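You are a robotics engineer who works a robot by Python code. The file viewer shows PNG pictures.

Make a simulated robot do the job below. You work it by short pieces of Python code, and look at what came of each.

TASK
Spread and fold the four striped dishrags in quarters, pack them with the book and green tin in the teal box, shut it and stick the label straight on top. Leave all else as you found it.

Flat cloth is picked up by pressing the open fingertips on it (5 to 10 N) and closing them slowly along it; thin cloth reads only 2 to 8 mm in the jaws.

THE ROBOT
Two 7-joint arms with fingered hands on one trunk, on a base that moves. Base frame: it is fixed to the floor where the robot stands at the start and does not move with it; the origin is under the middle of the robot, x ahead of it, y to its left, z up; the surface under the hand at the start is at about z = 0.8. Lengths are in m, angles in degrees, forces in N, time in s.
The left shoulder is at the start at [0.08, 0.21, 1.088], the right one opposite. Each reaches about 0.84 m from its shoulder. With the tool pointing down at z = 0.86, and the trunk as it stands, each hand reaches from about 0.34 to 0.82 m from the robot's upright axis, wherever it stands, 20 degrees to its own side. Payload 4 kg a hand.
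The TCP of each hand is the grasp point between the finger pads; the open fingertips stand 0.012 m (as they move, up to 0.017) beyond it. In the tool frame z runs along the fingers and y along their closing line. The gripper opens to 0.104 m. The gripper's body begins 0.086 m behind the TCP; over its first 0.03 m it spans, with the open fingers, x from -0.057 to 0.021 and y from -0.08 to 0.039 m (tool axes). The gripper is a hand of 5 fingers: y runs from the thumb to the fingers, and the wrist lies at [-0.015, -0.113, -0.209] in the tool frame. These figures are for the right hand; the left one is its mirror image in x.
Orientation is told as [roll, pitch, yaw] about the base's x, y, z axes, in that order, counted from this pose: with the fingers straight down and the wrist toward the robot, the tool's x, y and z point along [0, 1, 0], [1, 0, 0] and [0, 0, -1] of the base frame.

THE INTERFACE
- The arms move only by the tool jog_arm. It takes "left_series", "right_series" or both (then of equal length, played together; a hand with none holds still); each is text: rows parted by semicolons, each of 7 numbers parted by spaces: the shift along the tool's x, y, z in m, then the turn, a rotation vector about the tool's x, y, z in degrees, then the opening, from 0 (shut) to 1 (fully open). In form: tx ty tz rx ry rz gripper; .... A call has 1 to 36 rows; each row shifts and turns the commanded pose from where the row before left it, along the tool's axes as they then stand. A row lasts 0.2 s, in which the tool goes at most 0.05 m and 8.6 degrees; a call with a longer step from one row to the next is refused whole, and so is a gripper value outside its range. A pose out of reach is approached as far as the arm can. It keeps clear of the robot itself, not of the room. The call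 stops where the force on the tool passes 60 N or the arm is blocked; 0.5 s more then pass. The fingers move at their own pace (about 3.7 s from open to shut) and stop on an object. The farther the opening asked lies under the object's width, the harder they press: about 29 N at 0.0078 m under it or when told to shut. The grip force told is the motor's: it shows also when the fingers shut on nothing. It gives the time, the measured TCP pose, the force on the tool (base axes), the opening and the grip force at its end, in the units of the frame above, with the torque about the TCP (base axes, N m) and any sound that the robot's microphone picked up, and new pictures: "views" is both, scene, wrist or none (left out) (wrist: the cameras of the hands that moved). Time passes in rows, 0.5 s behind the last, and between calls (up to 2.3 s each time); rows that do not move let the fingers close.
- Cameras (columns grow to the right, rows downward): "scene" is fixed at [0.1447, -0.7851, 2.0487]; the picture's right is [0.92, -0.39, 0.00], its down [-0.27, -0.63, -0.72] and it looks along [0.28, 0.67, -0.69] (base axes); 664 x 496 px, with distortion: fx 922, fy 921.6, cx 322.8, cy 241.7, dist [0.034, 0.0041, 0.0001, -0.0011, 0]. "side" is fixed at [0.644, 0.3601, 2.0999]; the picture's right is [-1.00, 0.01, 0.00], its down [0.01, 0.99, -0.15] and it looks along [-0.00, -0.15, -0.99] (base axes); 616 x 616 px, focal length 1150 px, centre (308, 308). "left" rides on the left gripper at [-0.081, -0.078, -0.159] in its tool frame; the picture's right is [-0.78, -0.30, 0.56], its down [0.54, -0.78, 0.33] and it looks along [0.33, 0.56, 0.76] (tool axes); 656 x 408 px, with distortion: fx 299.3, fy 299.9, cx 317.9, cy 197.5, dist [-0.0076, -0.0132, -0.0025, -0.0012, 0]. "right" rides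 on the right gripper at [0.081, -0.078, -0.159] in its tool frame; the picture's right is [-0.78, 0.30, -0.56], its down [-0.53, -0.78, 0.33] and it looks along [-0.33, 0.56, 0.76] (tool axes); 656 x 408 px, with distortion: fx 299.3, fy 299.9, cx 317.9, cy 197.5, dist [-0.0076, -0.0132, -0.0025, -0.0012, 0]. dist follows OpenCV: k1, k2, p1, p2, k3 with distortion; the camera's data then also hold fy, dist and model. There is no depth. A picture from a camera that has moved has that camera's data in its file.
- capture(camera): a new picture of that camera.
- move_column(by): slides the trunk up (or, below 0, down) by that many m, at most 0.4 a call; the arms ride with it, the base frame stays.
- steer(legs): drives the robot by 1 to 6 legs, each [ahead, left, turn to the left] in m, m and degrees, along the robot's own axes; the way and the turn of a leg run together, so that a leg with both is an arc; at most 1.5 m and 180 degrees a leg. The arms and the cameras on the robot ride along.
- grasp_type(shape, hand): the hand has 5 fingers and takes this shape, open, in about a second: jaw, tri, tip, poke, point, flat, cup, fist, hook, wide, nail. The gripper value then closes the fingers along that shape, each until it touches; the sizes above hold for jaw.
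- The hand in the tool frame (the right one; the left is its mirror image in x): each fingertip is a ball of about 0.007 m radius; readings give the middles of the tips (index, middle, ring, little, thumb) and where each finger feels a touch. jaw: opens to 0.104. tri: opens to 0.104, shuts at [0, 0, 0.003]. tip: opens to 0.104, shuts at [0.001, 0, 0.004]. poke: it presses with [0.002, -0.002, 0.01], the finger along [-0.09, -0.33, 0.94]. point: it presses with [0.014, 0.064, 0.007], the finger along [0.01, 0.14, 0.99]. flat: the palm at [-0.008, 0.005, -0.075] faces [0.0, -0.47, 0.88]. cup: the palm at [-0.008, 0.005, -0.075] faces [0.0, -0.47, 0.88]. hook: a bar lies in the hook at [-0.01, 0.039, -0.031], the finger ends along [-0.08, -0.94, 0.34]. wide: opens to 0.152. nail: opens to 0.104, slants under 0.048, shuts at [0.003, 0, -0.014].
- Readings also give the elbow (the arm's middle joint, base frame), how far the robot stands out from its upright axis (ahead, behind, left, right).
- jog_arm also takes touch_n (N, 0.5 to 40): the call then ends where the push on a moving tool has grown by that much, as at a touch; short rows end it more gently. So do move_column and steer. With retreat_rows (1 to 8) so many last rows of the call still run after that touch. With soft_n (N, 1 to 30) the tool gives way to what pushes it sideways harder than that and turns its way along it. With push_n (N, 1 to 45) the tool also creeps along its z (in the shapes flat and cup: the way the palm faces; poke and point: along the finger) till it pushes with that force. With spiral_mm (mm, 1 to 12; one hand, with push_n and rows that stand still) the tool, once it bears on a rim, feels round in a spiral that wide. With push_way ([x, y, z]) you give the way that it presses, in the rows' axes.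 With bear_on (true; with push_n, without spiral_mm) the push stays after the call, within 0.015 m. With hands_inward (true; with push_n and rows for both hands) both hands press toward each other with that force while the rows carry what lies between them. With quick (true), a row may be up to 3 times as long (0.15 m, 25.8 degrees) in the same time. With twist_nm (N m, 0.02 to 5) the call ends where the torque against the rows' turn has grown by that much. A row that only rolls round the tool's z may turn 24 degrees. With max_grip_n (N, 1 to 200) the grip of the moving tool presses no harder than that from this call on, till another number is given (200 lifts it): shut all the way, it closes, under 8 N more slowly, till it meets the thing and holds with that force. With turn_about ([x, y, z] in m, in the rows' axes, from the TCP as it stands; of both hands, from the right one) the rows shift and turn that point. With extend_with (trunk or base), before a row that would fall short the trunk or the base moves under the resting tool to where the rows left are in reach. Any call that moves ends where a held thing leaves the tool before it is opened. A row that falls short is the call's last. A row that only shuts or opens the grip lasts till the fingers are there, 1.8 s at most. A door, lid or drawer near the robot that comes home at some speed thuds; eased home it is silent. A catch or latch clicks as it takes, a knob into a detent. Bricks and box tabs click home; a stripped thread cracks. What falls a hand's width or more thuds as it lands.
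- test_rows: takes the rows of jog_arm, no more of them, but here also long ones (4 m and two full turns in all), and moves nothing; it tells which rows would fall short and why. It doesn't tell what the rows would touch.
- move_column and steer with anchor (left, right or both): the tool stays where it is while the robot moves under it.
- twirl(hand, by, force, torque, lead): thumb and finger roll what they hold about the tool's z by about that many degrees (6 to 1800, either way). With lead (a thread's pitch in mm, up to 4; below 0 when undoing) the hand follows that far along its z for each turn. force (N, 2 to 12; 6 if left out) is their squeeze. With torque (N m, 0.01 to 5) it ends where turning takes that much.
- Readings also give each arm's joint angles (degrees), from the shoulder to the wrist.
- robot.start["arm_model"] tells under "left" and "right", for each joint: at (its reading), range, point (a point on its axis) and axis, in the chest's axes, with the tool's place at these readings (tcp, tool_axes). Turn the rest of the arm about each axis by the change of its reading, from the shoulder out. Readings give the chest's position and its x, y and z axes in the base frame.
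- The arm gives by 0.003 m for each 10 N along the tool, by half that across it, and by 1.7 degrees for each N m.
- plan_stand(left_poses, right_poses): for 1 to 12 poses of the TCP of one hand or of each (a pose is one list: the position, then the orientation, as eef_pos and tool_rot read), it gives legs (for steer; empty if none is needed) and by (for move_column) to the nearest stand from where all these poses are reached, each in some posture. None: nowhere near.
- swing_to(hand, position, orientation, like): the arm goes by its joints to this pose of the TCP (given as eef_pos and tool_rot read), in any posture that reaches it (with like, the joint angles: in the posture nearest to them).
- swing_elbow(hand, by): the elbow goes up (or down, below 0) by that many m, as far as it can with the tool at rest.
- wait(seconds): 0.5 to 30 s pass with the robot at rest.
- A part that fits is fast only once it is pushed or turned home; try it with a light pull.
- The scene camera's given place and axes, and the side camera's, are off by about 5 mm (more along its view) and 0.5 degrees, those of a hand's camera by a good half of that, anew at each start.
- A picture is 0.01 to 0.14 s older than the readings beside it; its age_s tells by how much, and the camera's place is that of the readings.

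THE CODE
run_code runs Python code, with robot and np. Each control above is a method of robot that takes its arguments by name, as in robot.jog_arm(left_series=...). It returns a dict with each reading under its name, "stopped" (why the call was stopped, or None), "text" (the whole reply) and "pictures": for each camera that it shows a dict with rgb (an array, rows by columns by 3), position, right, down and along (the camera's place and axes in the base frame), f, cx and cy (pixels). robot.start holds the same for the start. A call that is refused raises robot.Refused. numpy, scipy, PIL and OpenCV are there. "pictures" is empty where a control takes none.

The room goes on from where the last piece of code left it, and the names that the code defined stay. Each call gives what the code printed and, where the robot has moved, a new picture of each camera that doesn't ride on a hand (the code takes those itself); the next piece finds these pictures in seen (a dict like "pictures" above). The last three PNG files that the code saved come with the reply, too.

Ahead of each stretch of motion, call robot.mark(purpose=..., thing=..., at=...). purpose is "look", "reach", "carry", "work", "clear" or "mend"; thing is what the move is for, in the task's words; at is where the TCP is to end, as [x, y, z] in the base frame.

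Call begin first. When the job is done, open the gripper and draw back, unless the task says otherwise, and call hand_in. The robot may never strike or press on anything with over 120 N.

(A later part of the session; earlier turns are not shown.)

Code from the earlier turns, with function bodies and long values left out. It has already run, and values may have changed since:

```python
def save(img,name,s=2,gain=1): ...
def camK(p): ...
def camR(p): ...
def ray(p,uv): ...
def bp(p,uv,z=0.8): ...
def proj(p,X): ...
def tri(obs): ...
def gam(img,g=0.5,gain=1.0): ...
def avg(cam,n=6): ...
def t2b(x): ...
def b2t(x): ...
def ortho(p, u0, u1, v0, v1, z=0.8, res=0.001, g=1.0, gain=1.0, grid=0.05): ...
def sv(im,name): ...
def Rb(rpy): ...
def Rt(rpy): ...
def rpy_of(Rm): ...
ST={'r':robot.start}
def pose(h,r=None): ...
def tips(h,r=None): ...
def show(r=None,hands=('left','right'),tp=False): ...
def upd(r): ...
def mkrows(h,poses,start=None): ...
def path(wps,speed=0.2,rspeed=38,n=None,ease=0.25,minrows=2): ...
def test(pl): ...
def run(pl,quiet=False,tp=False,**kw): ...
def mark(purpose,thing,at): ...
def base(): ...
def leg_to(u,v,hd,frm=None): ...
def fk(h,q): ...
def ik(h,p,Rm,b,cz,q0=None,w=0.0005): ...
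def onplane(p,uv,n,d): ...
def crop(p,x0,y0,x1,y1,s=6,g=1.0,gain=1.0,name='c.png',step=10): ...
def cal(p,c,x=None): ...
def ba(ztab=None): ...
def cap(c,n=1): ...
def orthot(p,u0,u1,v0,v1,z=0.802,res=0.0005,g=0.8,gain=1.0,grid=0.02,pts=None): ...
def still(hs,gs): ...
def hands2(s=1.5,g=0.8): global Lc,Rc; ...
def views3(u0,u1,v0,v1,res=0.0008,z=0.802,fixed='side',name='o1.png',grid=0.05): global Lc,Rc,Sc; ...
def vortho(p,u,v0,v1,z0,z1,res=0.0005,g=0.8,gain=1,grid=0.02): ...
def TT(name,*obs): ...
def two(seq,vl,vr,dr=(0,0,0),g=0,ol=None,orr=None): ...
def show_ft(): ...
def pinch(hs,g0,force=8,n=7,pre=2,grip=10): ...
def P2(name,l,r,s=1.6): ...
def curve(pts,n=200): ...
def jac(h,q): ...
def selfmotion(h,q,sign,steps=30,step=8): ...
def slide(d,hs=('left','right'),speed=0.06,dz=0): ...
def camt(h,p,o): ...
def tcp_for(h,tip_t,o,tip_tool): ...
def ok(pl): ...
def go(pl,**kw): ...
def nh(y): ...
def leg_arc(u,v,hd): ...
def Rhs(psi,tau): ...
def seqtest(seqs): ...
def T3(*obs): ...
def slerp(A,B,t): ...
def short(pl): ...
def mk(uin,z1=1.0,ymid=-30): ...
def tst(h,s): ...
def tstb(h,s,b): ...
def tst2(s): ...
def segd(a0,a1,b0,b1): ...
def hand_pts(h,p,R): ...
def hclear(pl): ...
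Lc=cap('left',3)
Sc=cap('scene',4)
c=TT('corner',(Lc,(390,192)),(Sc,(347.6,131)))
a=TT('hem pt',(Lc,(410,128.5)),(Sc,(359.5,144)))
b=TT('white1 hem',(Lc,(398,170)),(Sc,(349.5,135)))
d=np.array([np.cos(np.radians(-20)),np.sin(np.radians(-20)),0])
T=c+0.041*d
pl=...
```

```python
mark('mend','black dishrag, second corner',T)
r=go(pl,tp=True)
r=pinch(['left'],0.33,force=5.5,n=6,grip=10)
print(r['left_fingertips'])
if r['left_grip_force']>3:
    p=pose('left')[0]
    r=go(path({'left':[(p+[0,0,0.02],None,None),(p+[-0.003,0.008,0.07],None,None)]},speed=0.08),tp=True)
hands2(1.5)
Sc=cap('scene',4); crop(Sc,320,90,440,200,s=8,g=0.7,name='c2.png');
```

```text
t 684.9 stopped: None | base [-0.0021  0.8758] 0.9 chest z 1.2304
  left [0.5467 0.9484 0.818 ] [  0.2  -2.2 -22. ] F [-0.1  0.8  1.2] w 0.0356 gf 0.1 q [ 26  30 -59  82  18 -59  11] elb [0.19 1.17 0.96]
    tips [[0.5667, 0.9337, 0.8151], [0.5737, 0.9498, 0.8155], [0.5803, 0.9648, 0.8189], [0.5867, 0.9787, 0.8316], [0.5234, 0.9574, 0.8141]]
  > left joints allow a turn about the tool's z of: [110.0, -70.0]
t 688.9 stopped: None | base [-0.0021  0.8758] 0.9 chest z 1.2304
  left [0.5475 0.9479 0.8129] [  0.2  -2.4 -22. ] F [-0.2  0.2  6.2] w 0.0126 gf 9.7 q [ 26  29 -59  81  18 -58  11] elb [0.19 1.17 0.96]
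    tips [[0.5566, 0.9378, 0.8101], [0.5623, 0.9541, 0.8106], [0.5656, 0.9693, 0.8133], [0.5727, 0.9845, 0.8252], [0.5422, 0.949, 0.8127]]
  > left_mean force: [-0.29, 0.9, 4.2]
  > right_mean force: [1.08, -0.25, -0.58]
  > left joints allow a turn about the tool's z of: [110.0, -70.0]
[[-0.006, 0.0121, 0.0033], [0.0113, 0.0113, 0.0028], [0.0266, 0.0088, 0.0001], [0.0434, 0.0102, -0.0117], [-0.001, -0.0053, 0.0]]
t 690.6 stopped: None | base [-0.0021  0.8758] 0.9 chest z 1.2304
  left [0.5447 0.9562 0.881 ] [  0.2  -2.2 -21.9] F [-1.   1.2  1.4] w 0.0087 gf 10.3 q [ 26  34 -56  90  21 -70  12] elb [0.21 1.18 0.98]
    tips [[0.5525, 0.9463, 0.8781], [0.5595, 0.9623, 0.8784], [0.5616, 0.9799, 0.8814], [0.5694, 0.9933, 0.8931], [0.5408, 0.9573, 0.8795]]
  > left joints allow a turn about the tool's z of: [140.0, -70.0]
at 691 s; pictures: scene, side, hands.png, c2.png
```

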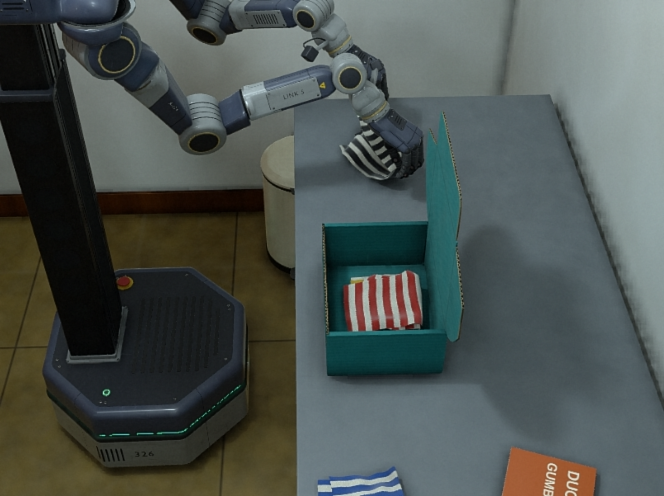

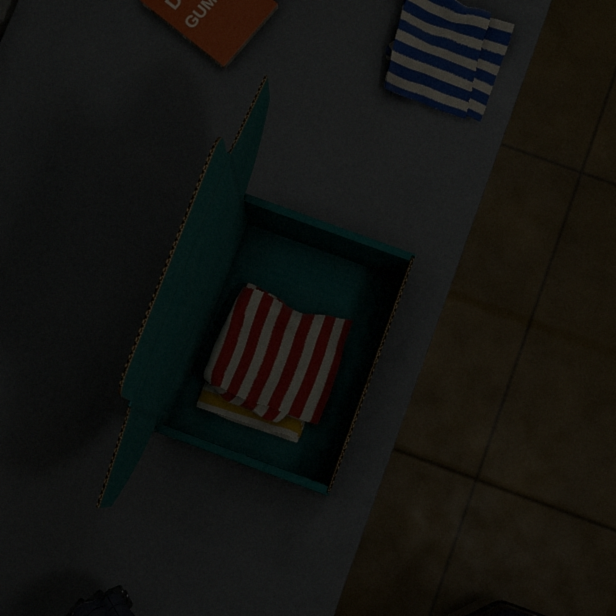

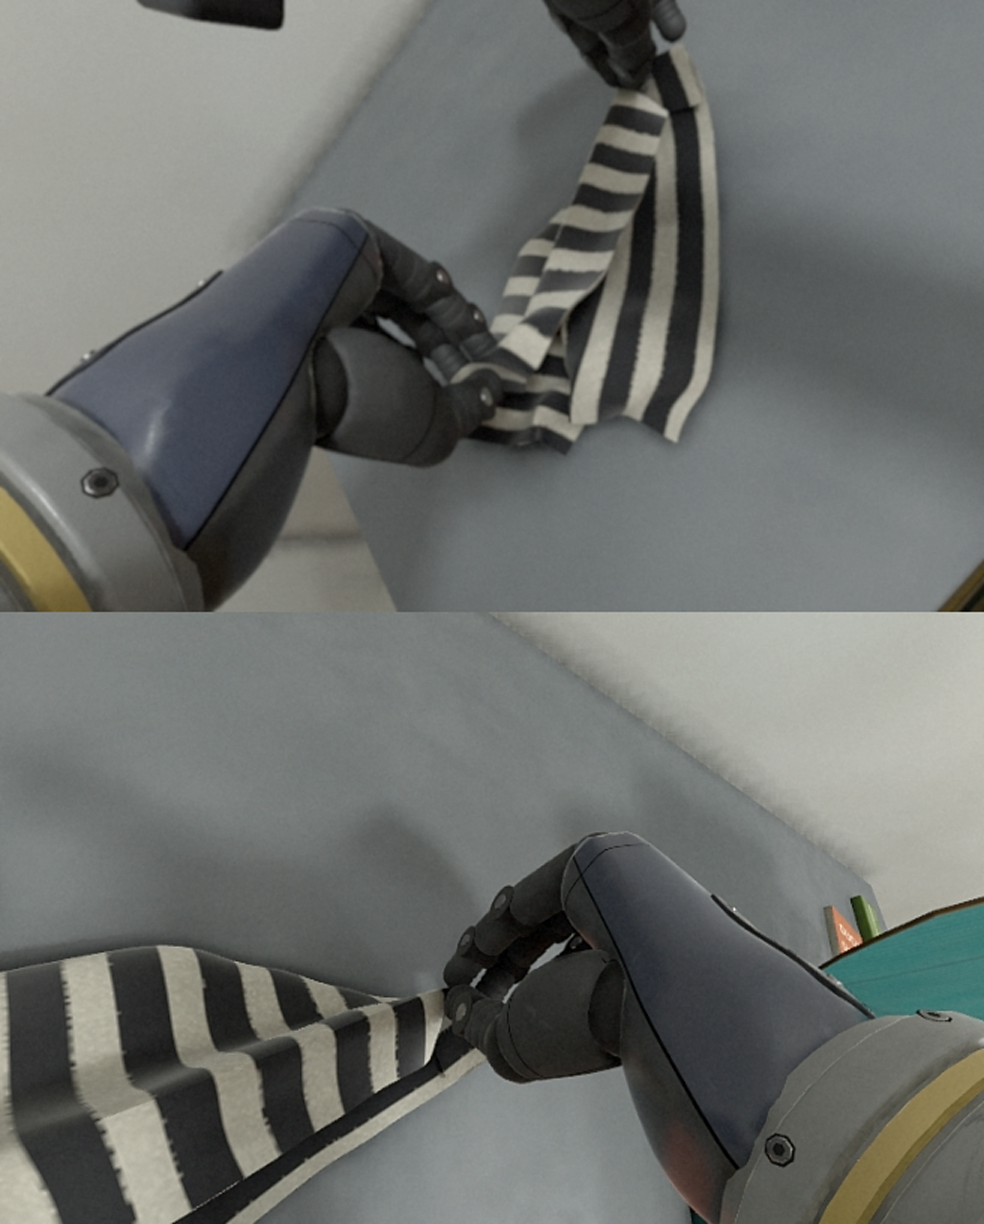

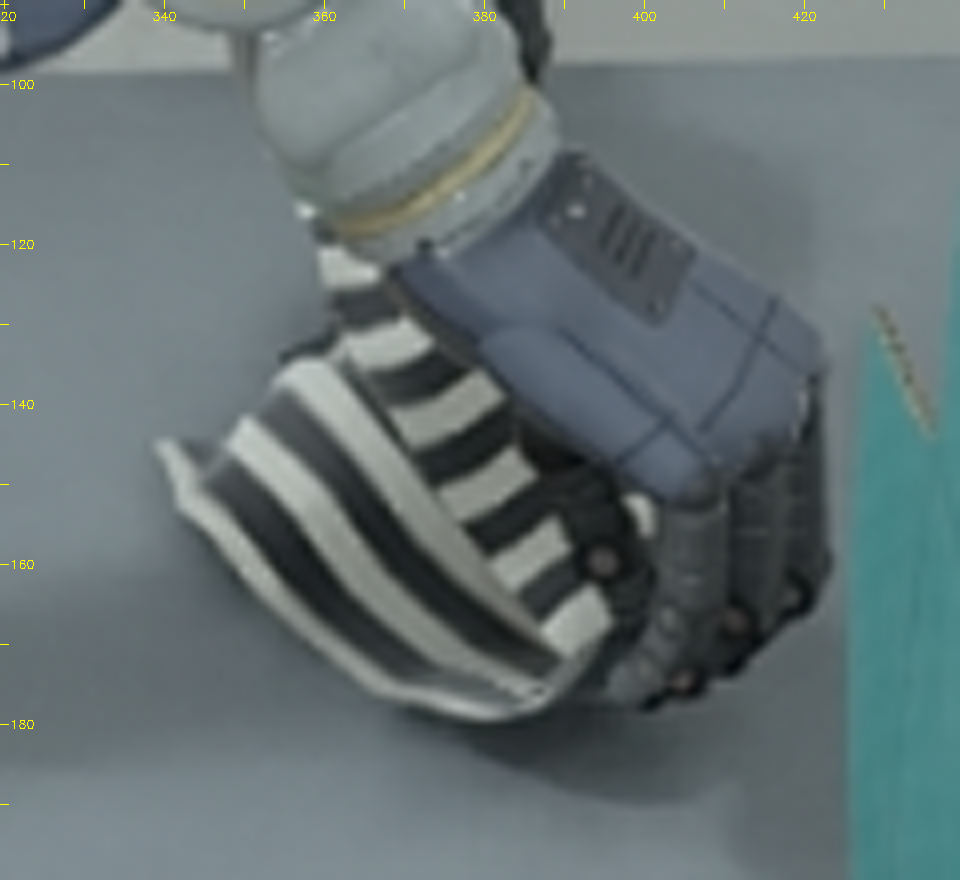

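```python
pl=path({'left':[((0.525,0.975,0.96),(0,-3,-28),None),((0.47,0.985,1.065),(0,-5,-35),None)],
         'right':[((0.56,0.797,0.955),(0,-3,8),None),((0.47,0.802,1.065),(0,-5,35),None)]},speed=0.14)
print(short(pl),[round(float(np.linalg.norm(a[0]-b[0])),3) for a,b in zip(pl['left'],pl['right'])],hclear(pl))
mark('mend','black dishrag, spread anew',(0.47,0.802,1.065))
r=go(pl,tp=True)
hands2(1.5)
Sc=cap('scene',4); crop(Sc,280,20,420,190,s=6,g=0.7,name='c2.png');
```

```text
every row is in reach [0.182, 0.181, 0.181, 0.181, 0.182, 0.181, 0.182, 0.182, 0.182, 0.183, 0.183, 0.183, 0.183] [0.1, 0.11, 0.1, 0.1, 0.09, 0.1, 0.1, 0.11, 0.12, 0.13, 0.14, 0.15, 0.16]
t 693.8 stopped: None | base [-0.0021  0.8758] 0.9 chest z 1.2299
  left [0.4703 0.984  1.0643] [ -0.3  -4.9 -35.2] F [-1.3  0.3  0.8] w 0.0073 gf 10.3 q [ 32  51 -45 113  48 -98   8] elb [0.25 1.22 1.03]
    tips [[0.4756, 0.9723, 1.0611], [0.485, 0.9875, 1.0622], [0.4904, 1.0027, 1.0646], [0.5003, 1.015, 1.0773], [0.466, 0.9856, 1.0626]]
  right [0.4705 0.7998 1.0658] [-0.1 -5.2 35.4] F [-0.2  1.2 -0.5] w 0.0045 gf 9.9 q [ -14   40    8  114   15 -115  -17] elb [0.25 0.72 0.99]
    tips [[0.4737, 0.8093, 1.0627], [0.4835, 0.7957, 1.0645], [0.4888, 0.7797, 1.0668], [0.4997, 0.7669, 1.0777], [0.4681, 0.7979, 1.0646]]
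  > left joints allow a turn about the tool's z of: [180.0, -150.0]
  > right joints allow a turn about the tool's z of: [180.0, -190.0]
  off goal right [ 0.0005 -0.0022  0.0008]
at 695 s; pictures: scene, side, hands.png, c2.png
```

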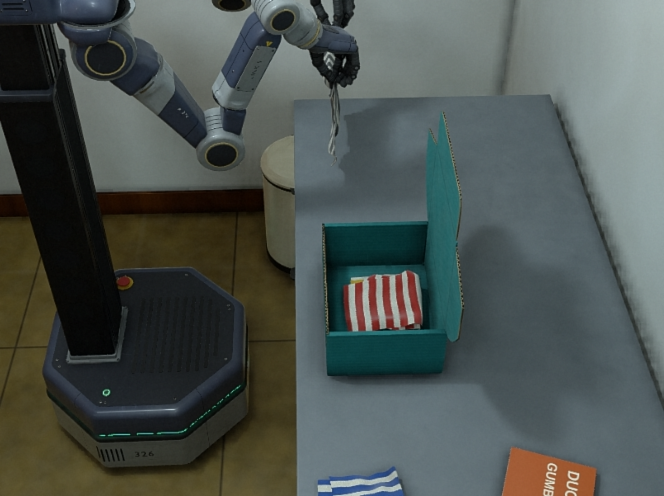

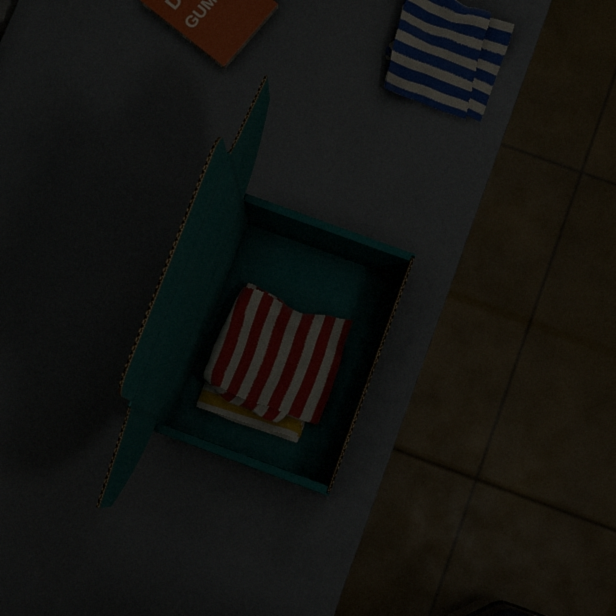

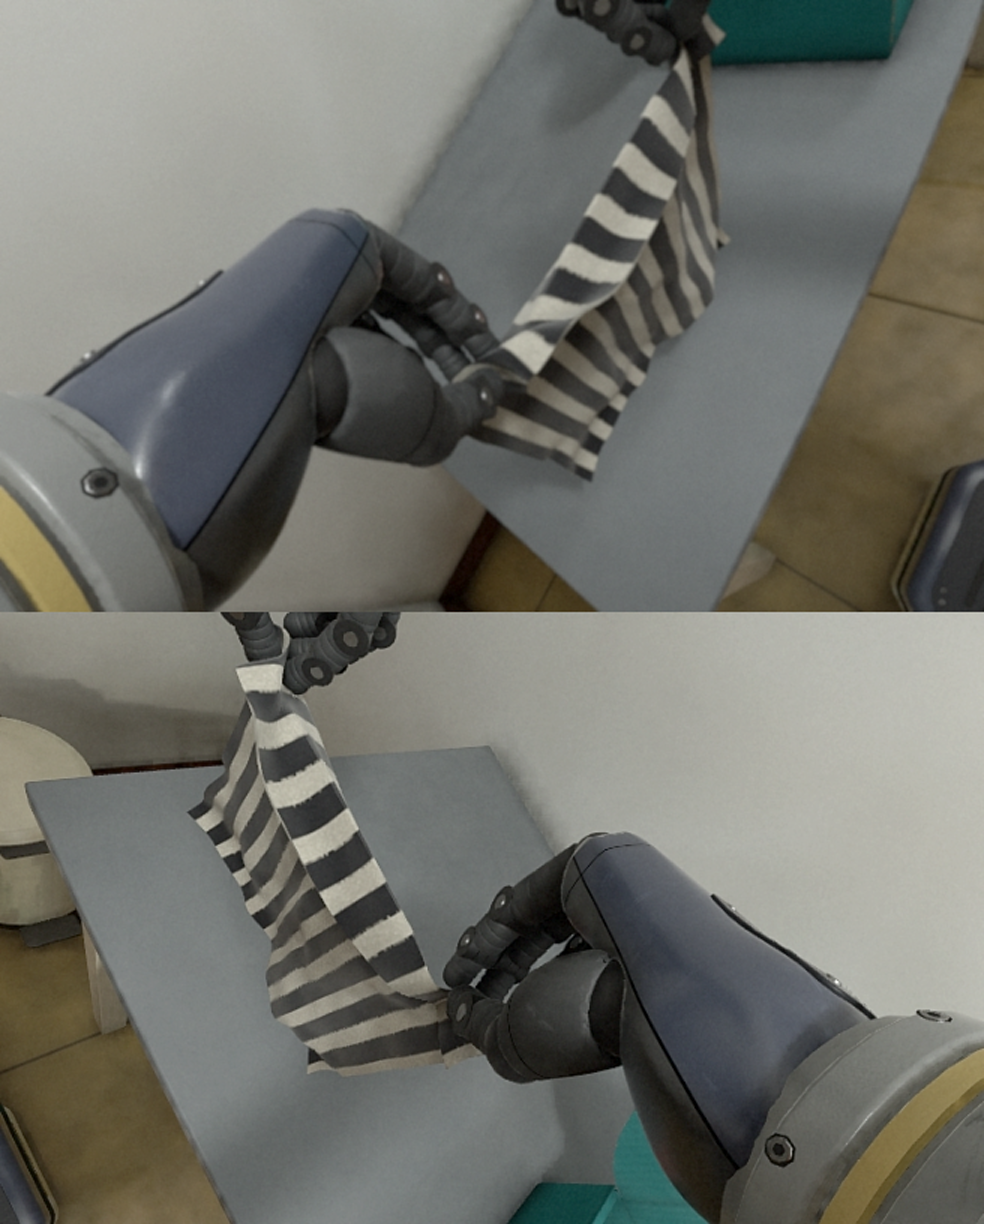

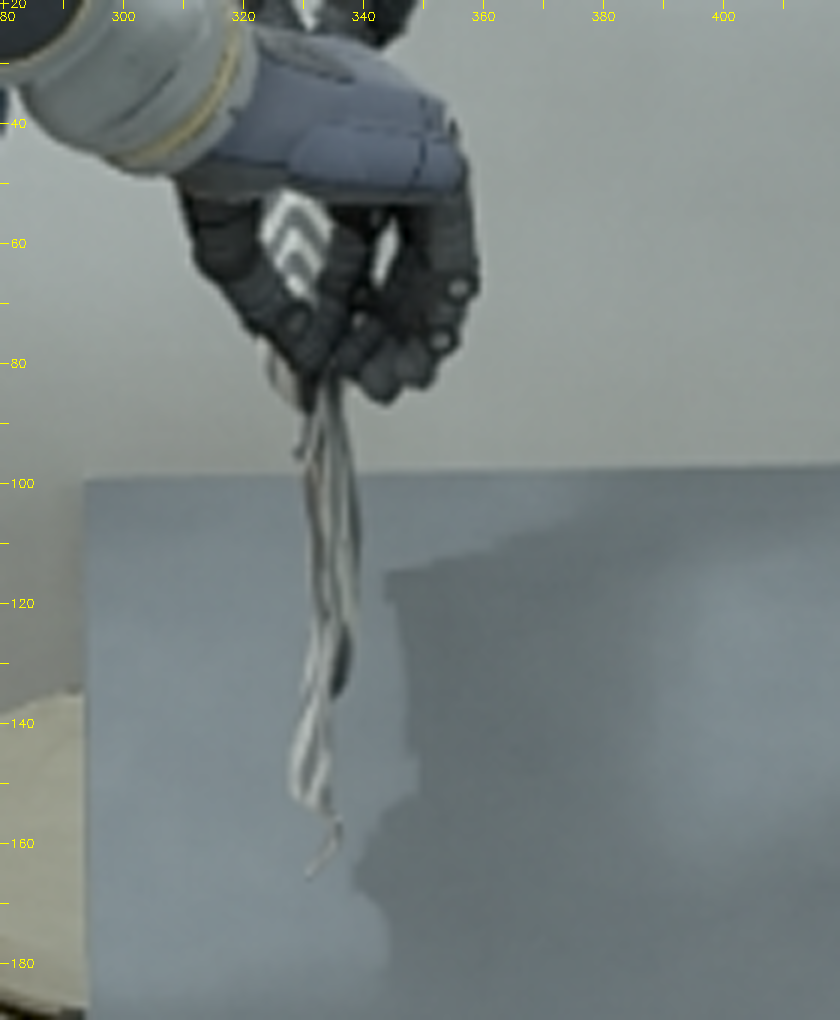

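```python
vl,vr=0.985,0.801
pl=path(two([(0.472,1.022),(0.505,0.985),(0.555,0.94),(0.60,0.905)],vl,vr),speed=0.11)
print(short(pl))
mark('work','fold black dishrag in half',(0.60,vr,0.905))
r=go(pl,tp=True)
views3(0.42,0.66,0.73,1.06,res=0.00055,z=0.802,fixed='scene',grid=0.02)
hands2(1.5)
```

```text
every row is in reach
t 698.4 stopped: None | base [-0.0021  0.8758] 0.9 chest z 1.2308
  left [0.6003 0.9859 0.9058] [ -0.3  -4.9 -35.3] F [-2.7  2.   0.6] w 0.0073 gf 9.6 q [ 27  44 -50  77  43 -65 -13] elb [0.24 1.2  1.01]
    tips [[0.6056, 0.9741, 0.9026], [0.615, 0.9893, 0.9037], [0.6204, 1.0045, 0.9061], [0.6304, 1.0168, 0.9188], [0.596, 0.9874, 0.9041]]
  right [0.5992 0.8011 0.904 ] [ 0.2 -5.  35.3] F [-0.9  1.2 -0.8] w 0.0045 gf 9.9 q [-11  34   9  79  17 -76 -31] elb [0.23 0.7  0.97]
    tips [[0.6024, 0.8106, 0.9009], [0.6122, 0.7969, 0.9026], [0.6175, 0.7809, 0.9049], [0.6285, 0.7681, 0.9156], [0.5968, 0.7991, 0.9028]]
  > left joints allow a turn about the tool's z of: [90.0, -150.0]
  > right joints allow a turn about the tool's z of: [150.0, -90.0]
at 699 s; pictures: scene, side, o1.png, hands.png
```

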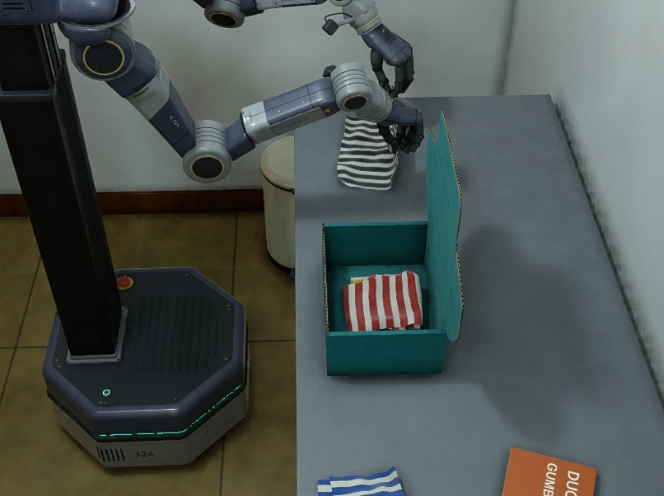

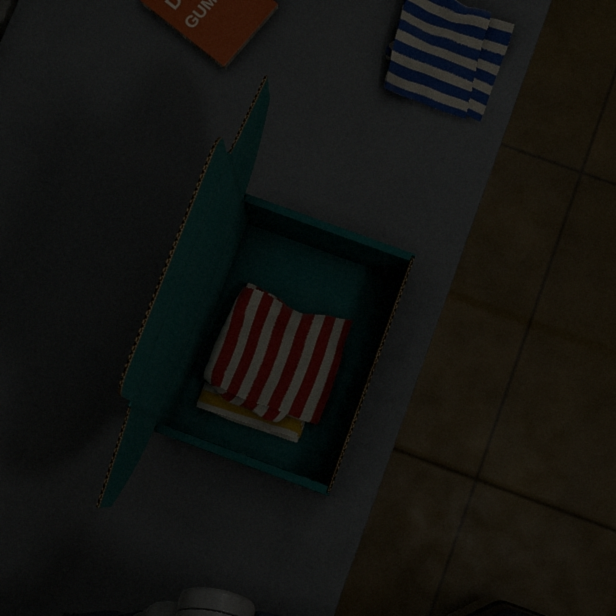

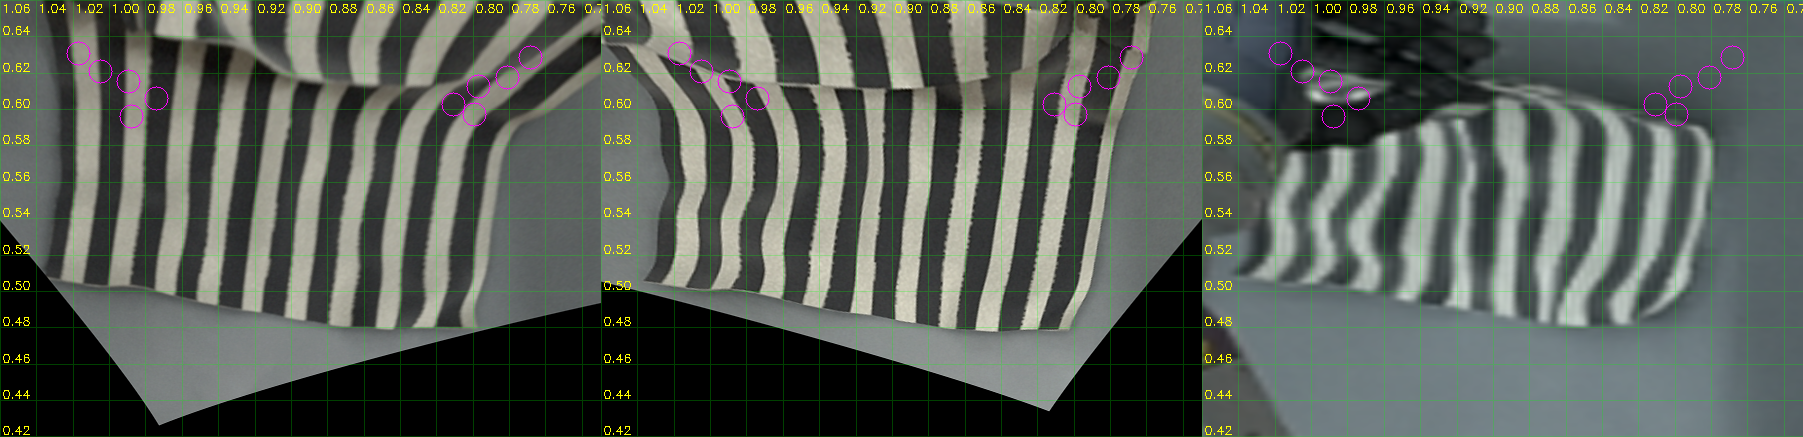

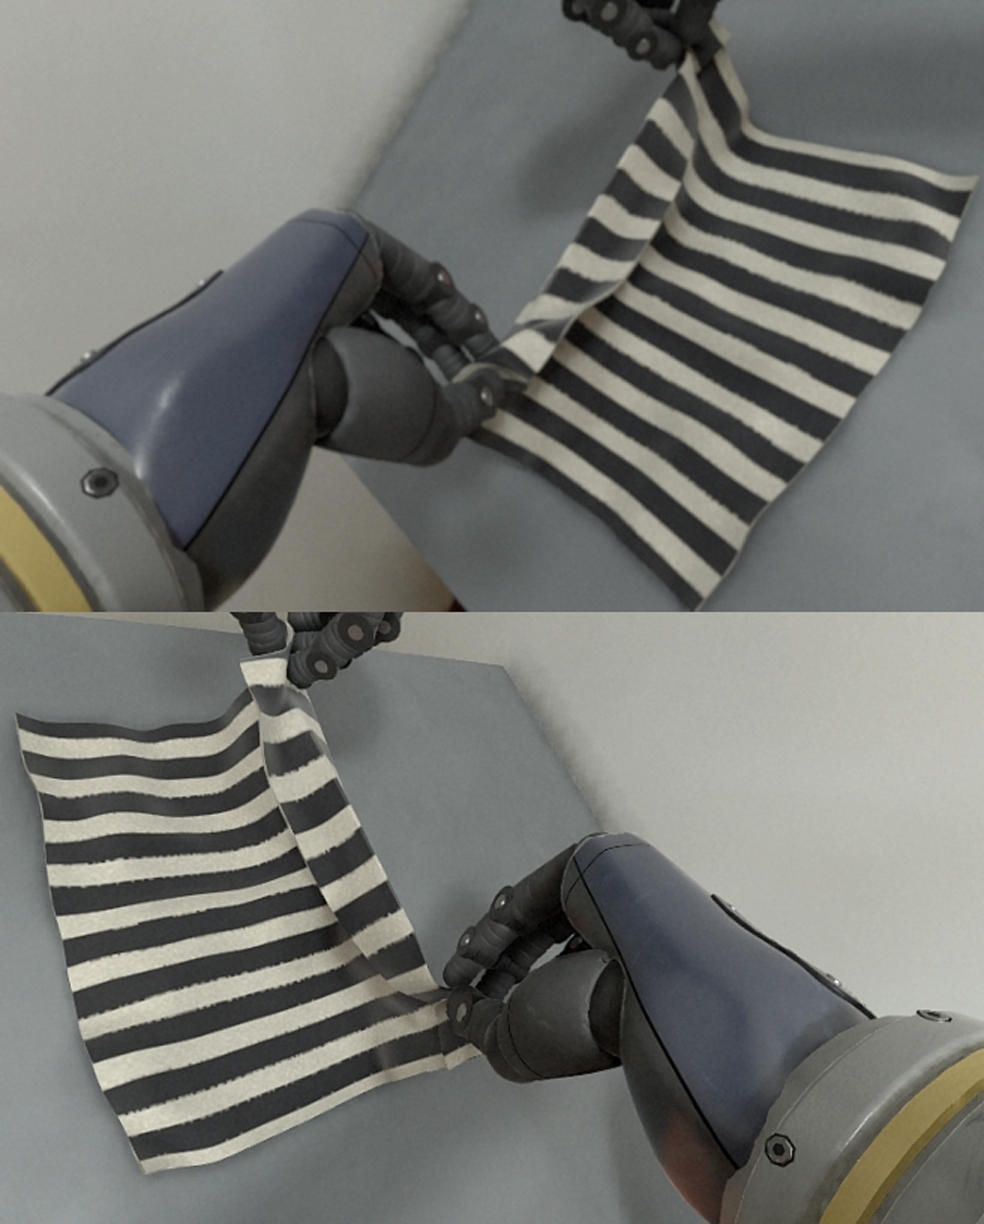

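```python
pl=path({'left':[((0.575,0.998,0.885),(0,-6,-40),None),((0.523,1.005,0.845),(0,-8,-45),None),((0.537,1.002,0.820),(0,-8,-45),None)],
         'right':[((0.562,0.816,0.885),(0,-6,35),None),((0.503,0.826,0.845),(0,-8,36),None),((0.517,0.828,0.820),(0,-8,36),None)]},speed=0.09)
print(short(pl))
mark('work','fold black dishrag in half',(0.517,0.828,0.82))
r=go(pl,tp=True)
views3(0.44,0.68,0.74,1.08,res=0.00055,z=0.804,fixed='scene',grid=0.02)
hands2(1.5)
```

```text
every row is in reach
t 701.2 stopped: None | base [-0.0021  0.8758] 0.9 chest z 1.2305
  left [0.5372 1.0027 0.8198] [ -0.   -7.8 -45.1] F [-1.4  1.5  1.9] w 0.0073 gf 9.5 q [ 40  28 -55  81  48 -59 -38] elb [0.16 1.19 0.96]
    tips [[0.5405, 0.9901, 0.8171], [0.5523, 1.0035, 0.8183], [0.5601, 1.0176, 0.8206], [0.5716, 1.0285, 0.8333], [0.5333, 1.0049, 0.8179]]
  right [0.5165 0.8285 0.8203] [ 0.  -8.1 35.8] F [-1.1 -0.8  0.4] w 0.0045 gf 9.7 q [-16  12   7  89  19 -61 -29] elb [0.12 0.68 0.93]
    tips [[0.5198, 0.8381, 0.8176], [0.5296, 0.8245, 0.8193], [0.5349, 0.8085, 0.8215], [0.5455, 0.7954, 0.8323], [0.5142, 0.8266, 0.819]]
  > left joints allow a turn about the tool's z of: [140.0, -200.0]
  > right joints allow a turn about the tool's z of: [190.0, -160.0]
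at 701 s; pictures: scene, side, o1.png, hands.png
```

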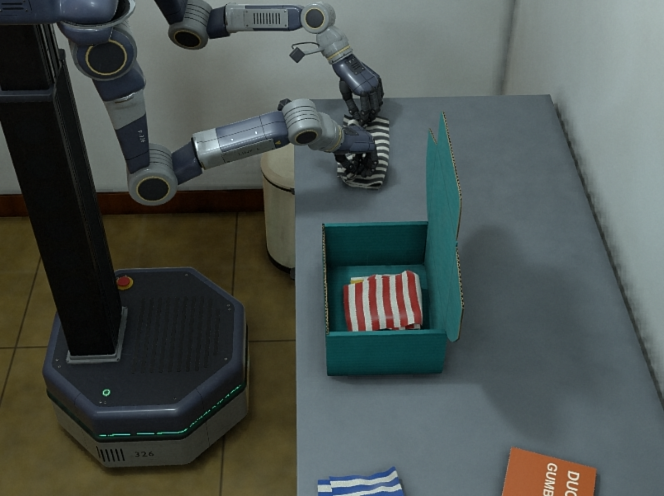

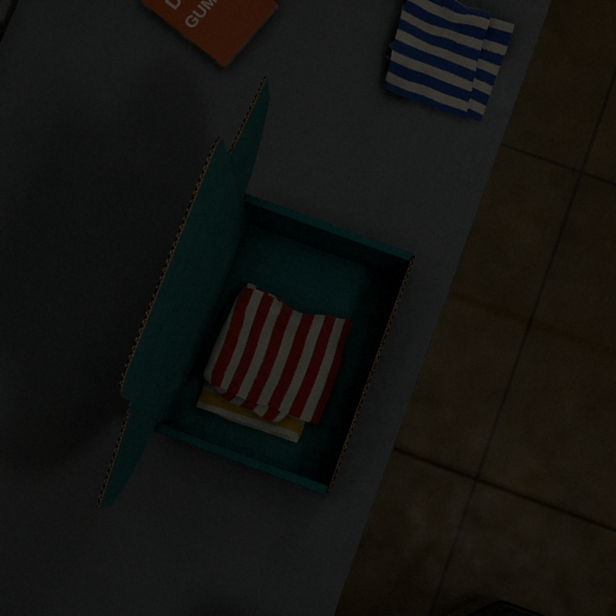

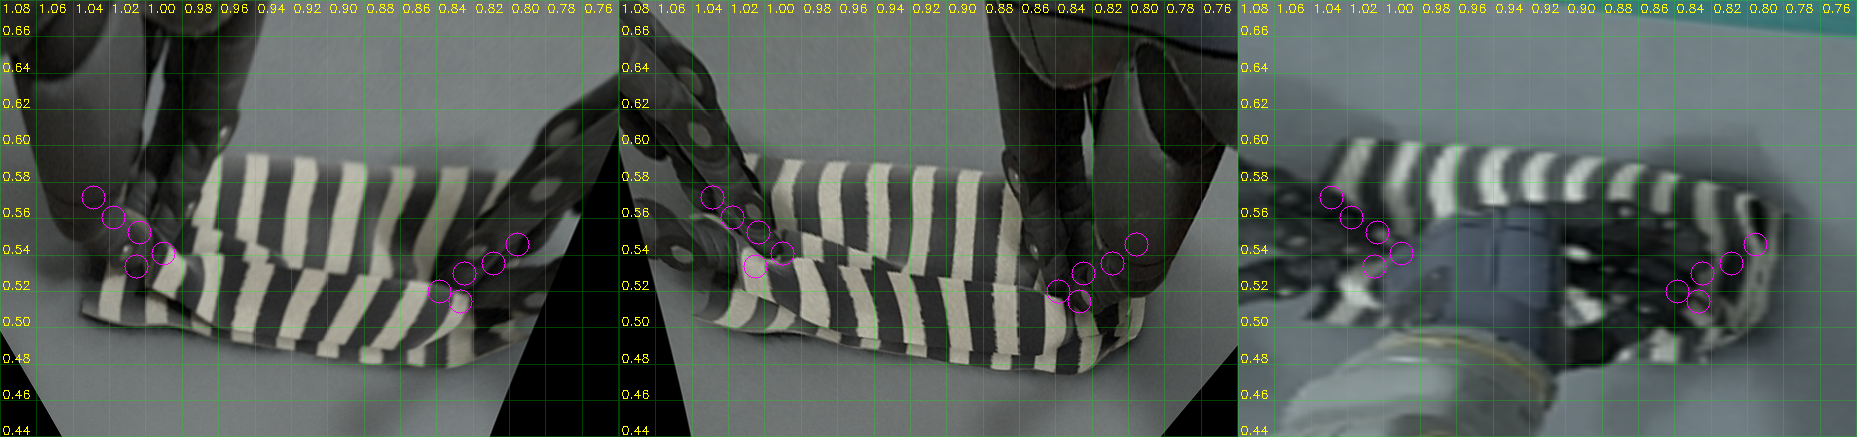

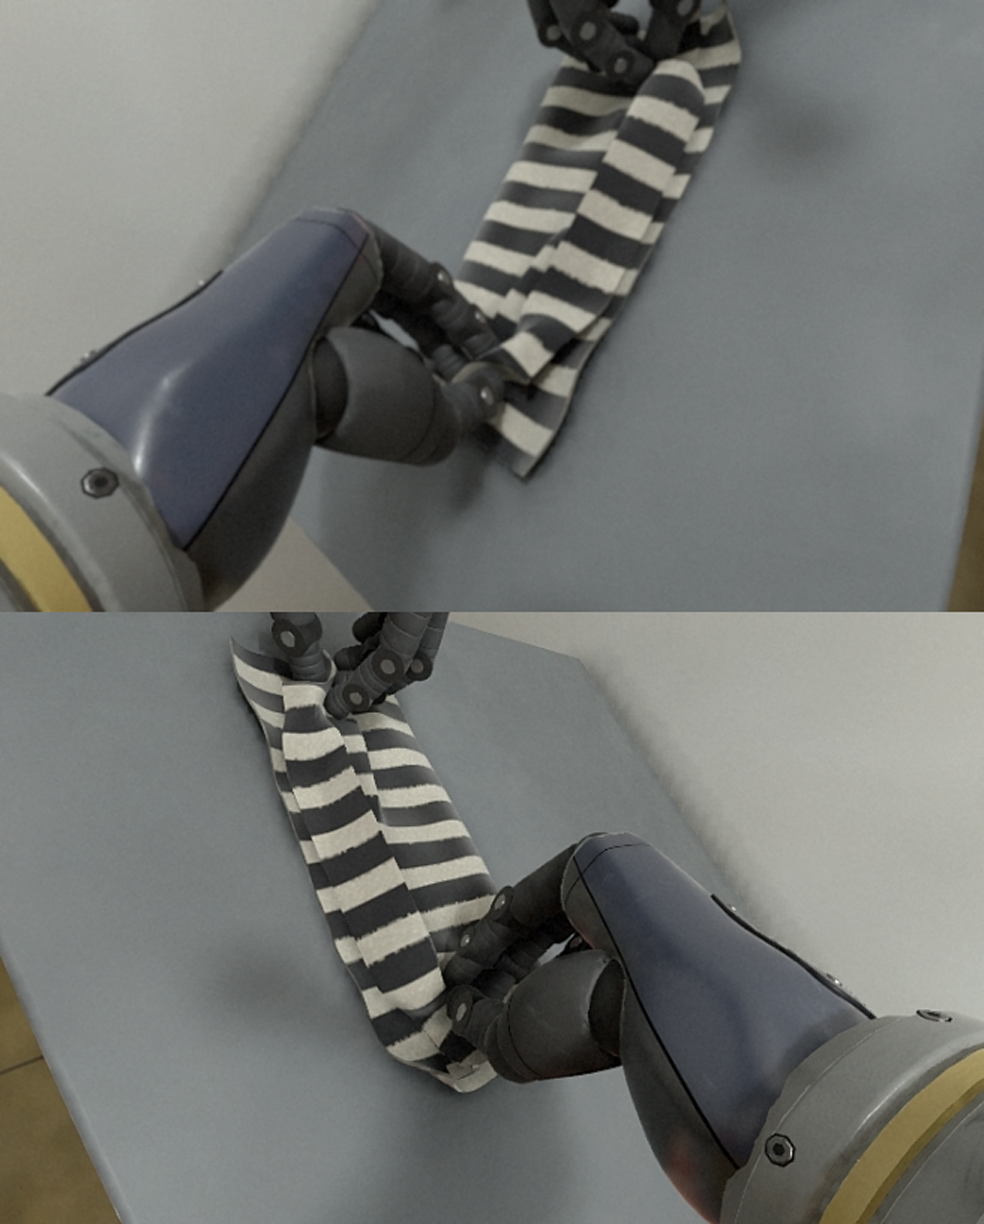

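```python
w={}
for h in ('left','right'):
    p,R_=pose(h); y=R_[:,1].copy(); y[2]=0; y/=np.linalg.norm(y)
    w[h]=[(p+0.012*y+[0,0,0.001],None,0.3),(p+0.012*y+[0,0,0.02],None,0.33)]
w['left']+=[((0.50,1.07,0.92),(0,-4,-55),0.4)]
w['right']+=[((0.52,0.845,0.90),(0,-3,60),0.6)]
pl=path(w,speed=0.09)
p_={h:pose(h) for h in pl}
for h in pl:
    y=p_[h][1][:,1].copy(); y[2]=0
    pl[h]=[(p_[h][0]+0.004*y,p_[h][1],0.14),(p_[h][0]+0.009*y,p_[h][1],0.24)]+[(a if i>0 else a+0.008*y,b,max(g,0.3)) for i,(a,b,g) in enumerate(pl[h])]
mark('clear','black dishrag',(0.52,0.845,0.90))
r=go(pl,tp=True)
views3(0.44,0.68,0.74,1.08,res=0.00055,z=0.806,fixed='scene',grid=0.02)
hands2(1.5)
```

```text
t 704.3 stopped: None | base [-0.0021  0.8758] 0.9 chest z 1.2306
  left [0.4993 1.0708 0.9199] [  0.2  -4.1 -54.8] F [-1.1  1.3  0.7] w 0.0398 gf 0.0 q [ 50  38 -52  92  60 -83 -42] elb [0.17 1.23 0.98]
    tips [[0.5102, 1.0451, 0.9178], [0.524, 1.0547, 0.918], [0.5382, 1.0648, 0.9224], [0.5504, 1.0713, 0.9343], [0.4826, 1.0939, 0.9149]]
  right [0.5197 0.8457 0.9   ] [-0.1 -3.  60.5] F [-0.2 -1.2 -0.5] w 0.061 gf 0.0 q [-12  29   6  86  28 -89 -47] elb [0.21 0.7  0.96]
    tips [[0.533, 0.8817, 0.8986], [0.5479, 0.8732, 0.8981], [0.5625, 0.8651, 0.9026], [0.5762, 0.8598, 0.9141], [0.501, 0.8123, 0.8951]]
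  > left joints allow a turn about the tool's z of: [150.0, -120.0]
  > right joints allow a turn about the tool's z of: [220.0, -140.0]
at 704 s; pictures: scene, side, o1.png, hands.png
```

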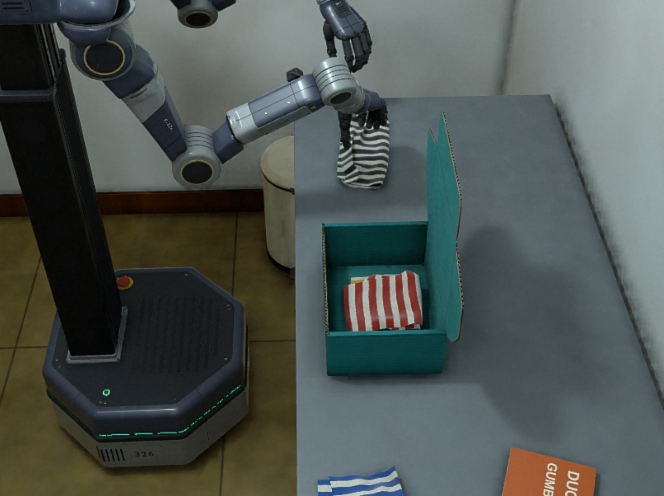

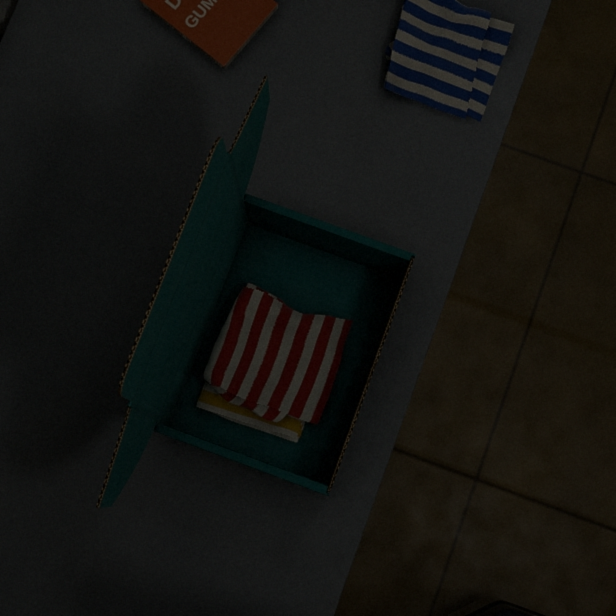

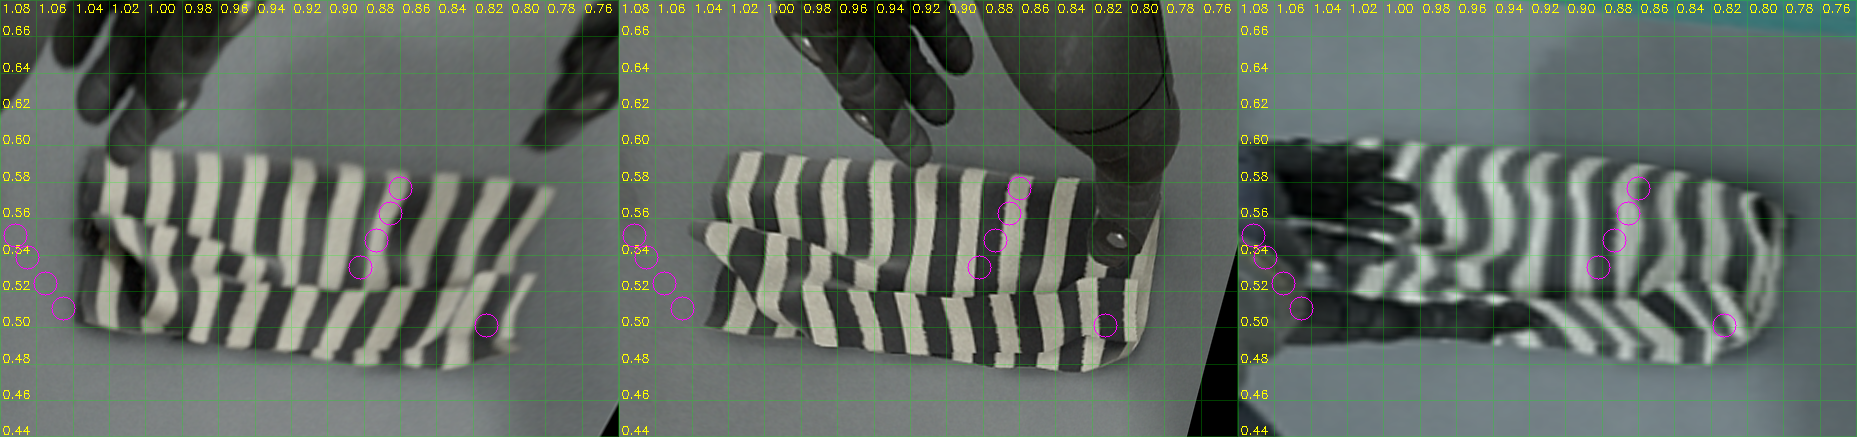

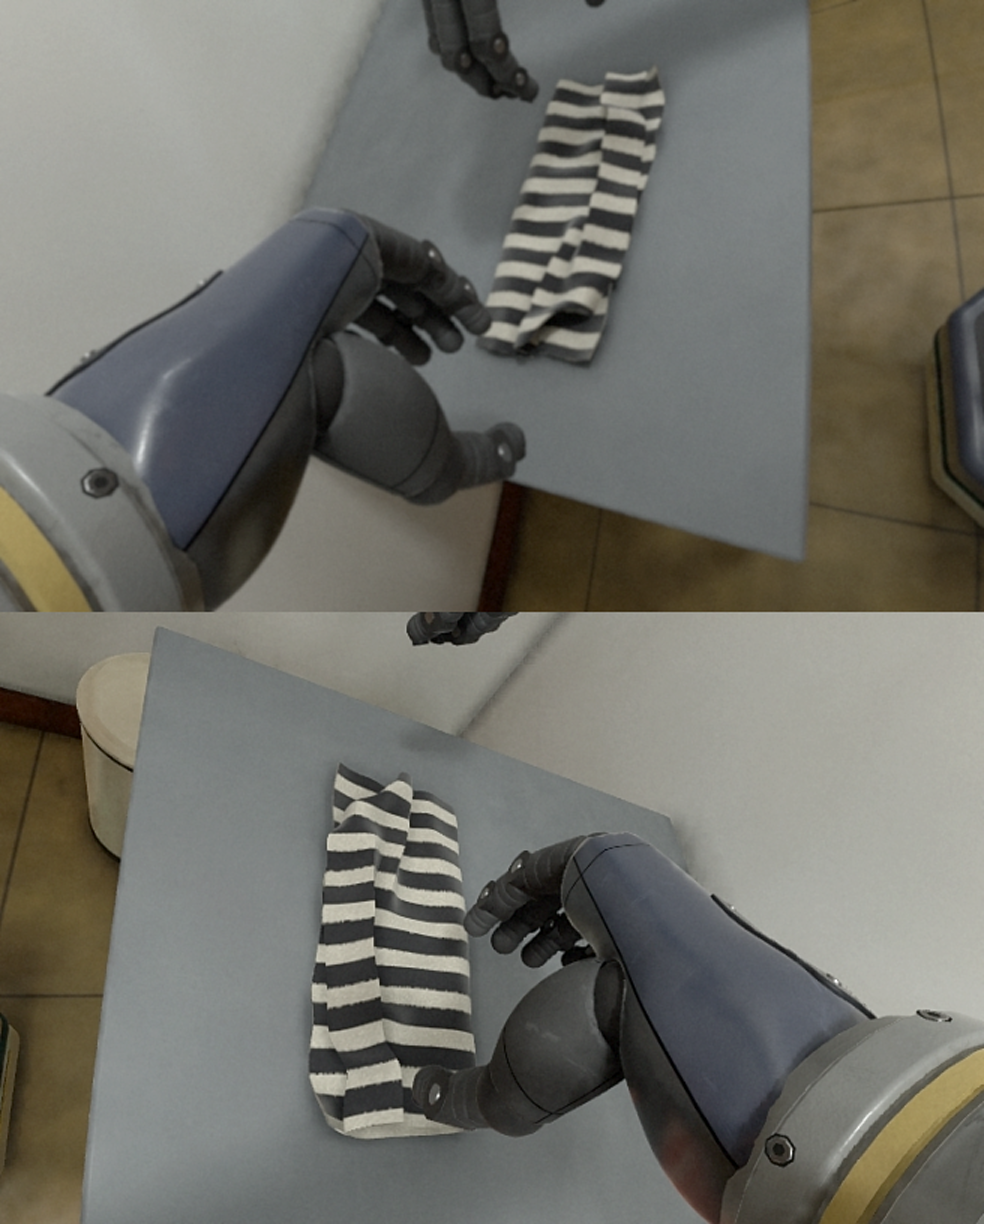

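```python
Lc=cap('left',4);Rc=cap('right',4);Sc=cap('scene',4)
a=crop(Lc,305,35,455,255,s=5,g=0.6,name=None); b=crop(Rc,190,90,330,365,s=4,g=0.6,name=None); c=crop(Sc,325,110,400,210,s=11,g=0.6,name=None)
sv(np.hstack([a,b,c]),'c.png')
crop(Lc,310,170,420,255,s=11,g=0.5,name='c2.png');
```

```text
at 704 s; pictures: c2.png
```

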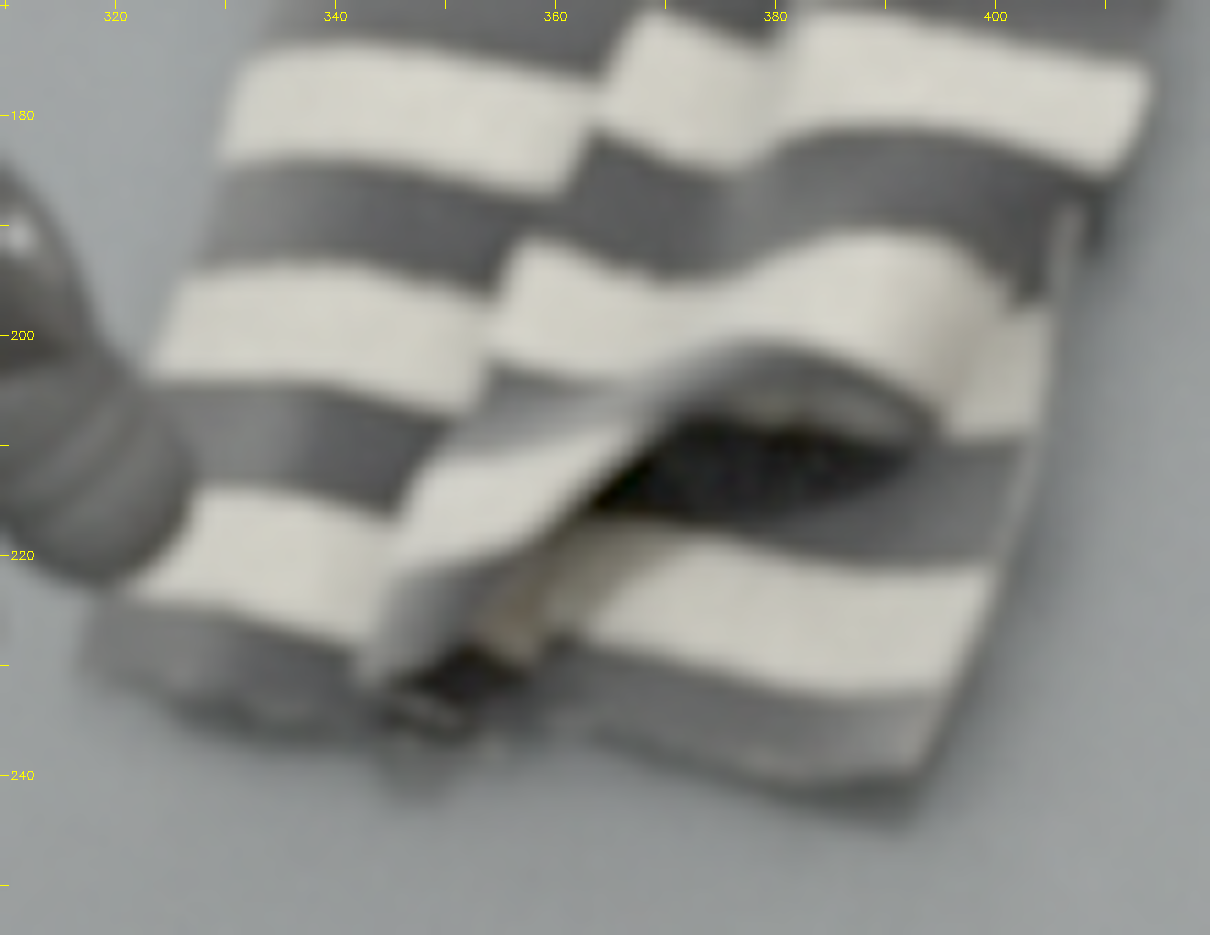

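```python
a=crop(Lc,305,35,455,255,s=4,g=0.6,name=None); b=crop(Rc,190,135,330,355,s=4,g=0.6,name=None); c=crop(Sc,325,110,400,198,s=10,g=0.6,name=None)
sv(np.hstack([a,b,c]),'c.png')
crop(Rc,195,270,325,360,s=9,g=0.55,name='c2.png');
```

```text
at 704 s; pictures: c.png, c2.png
```

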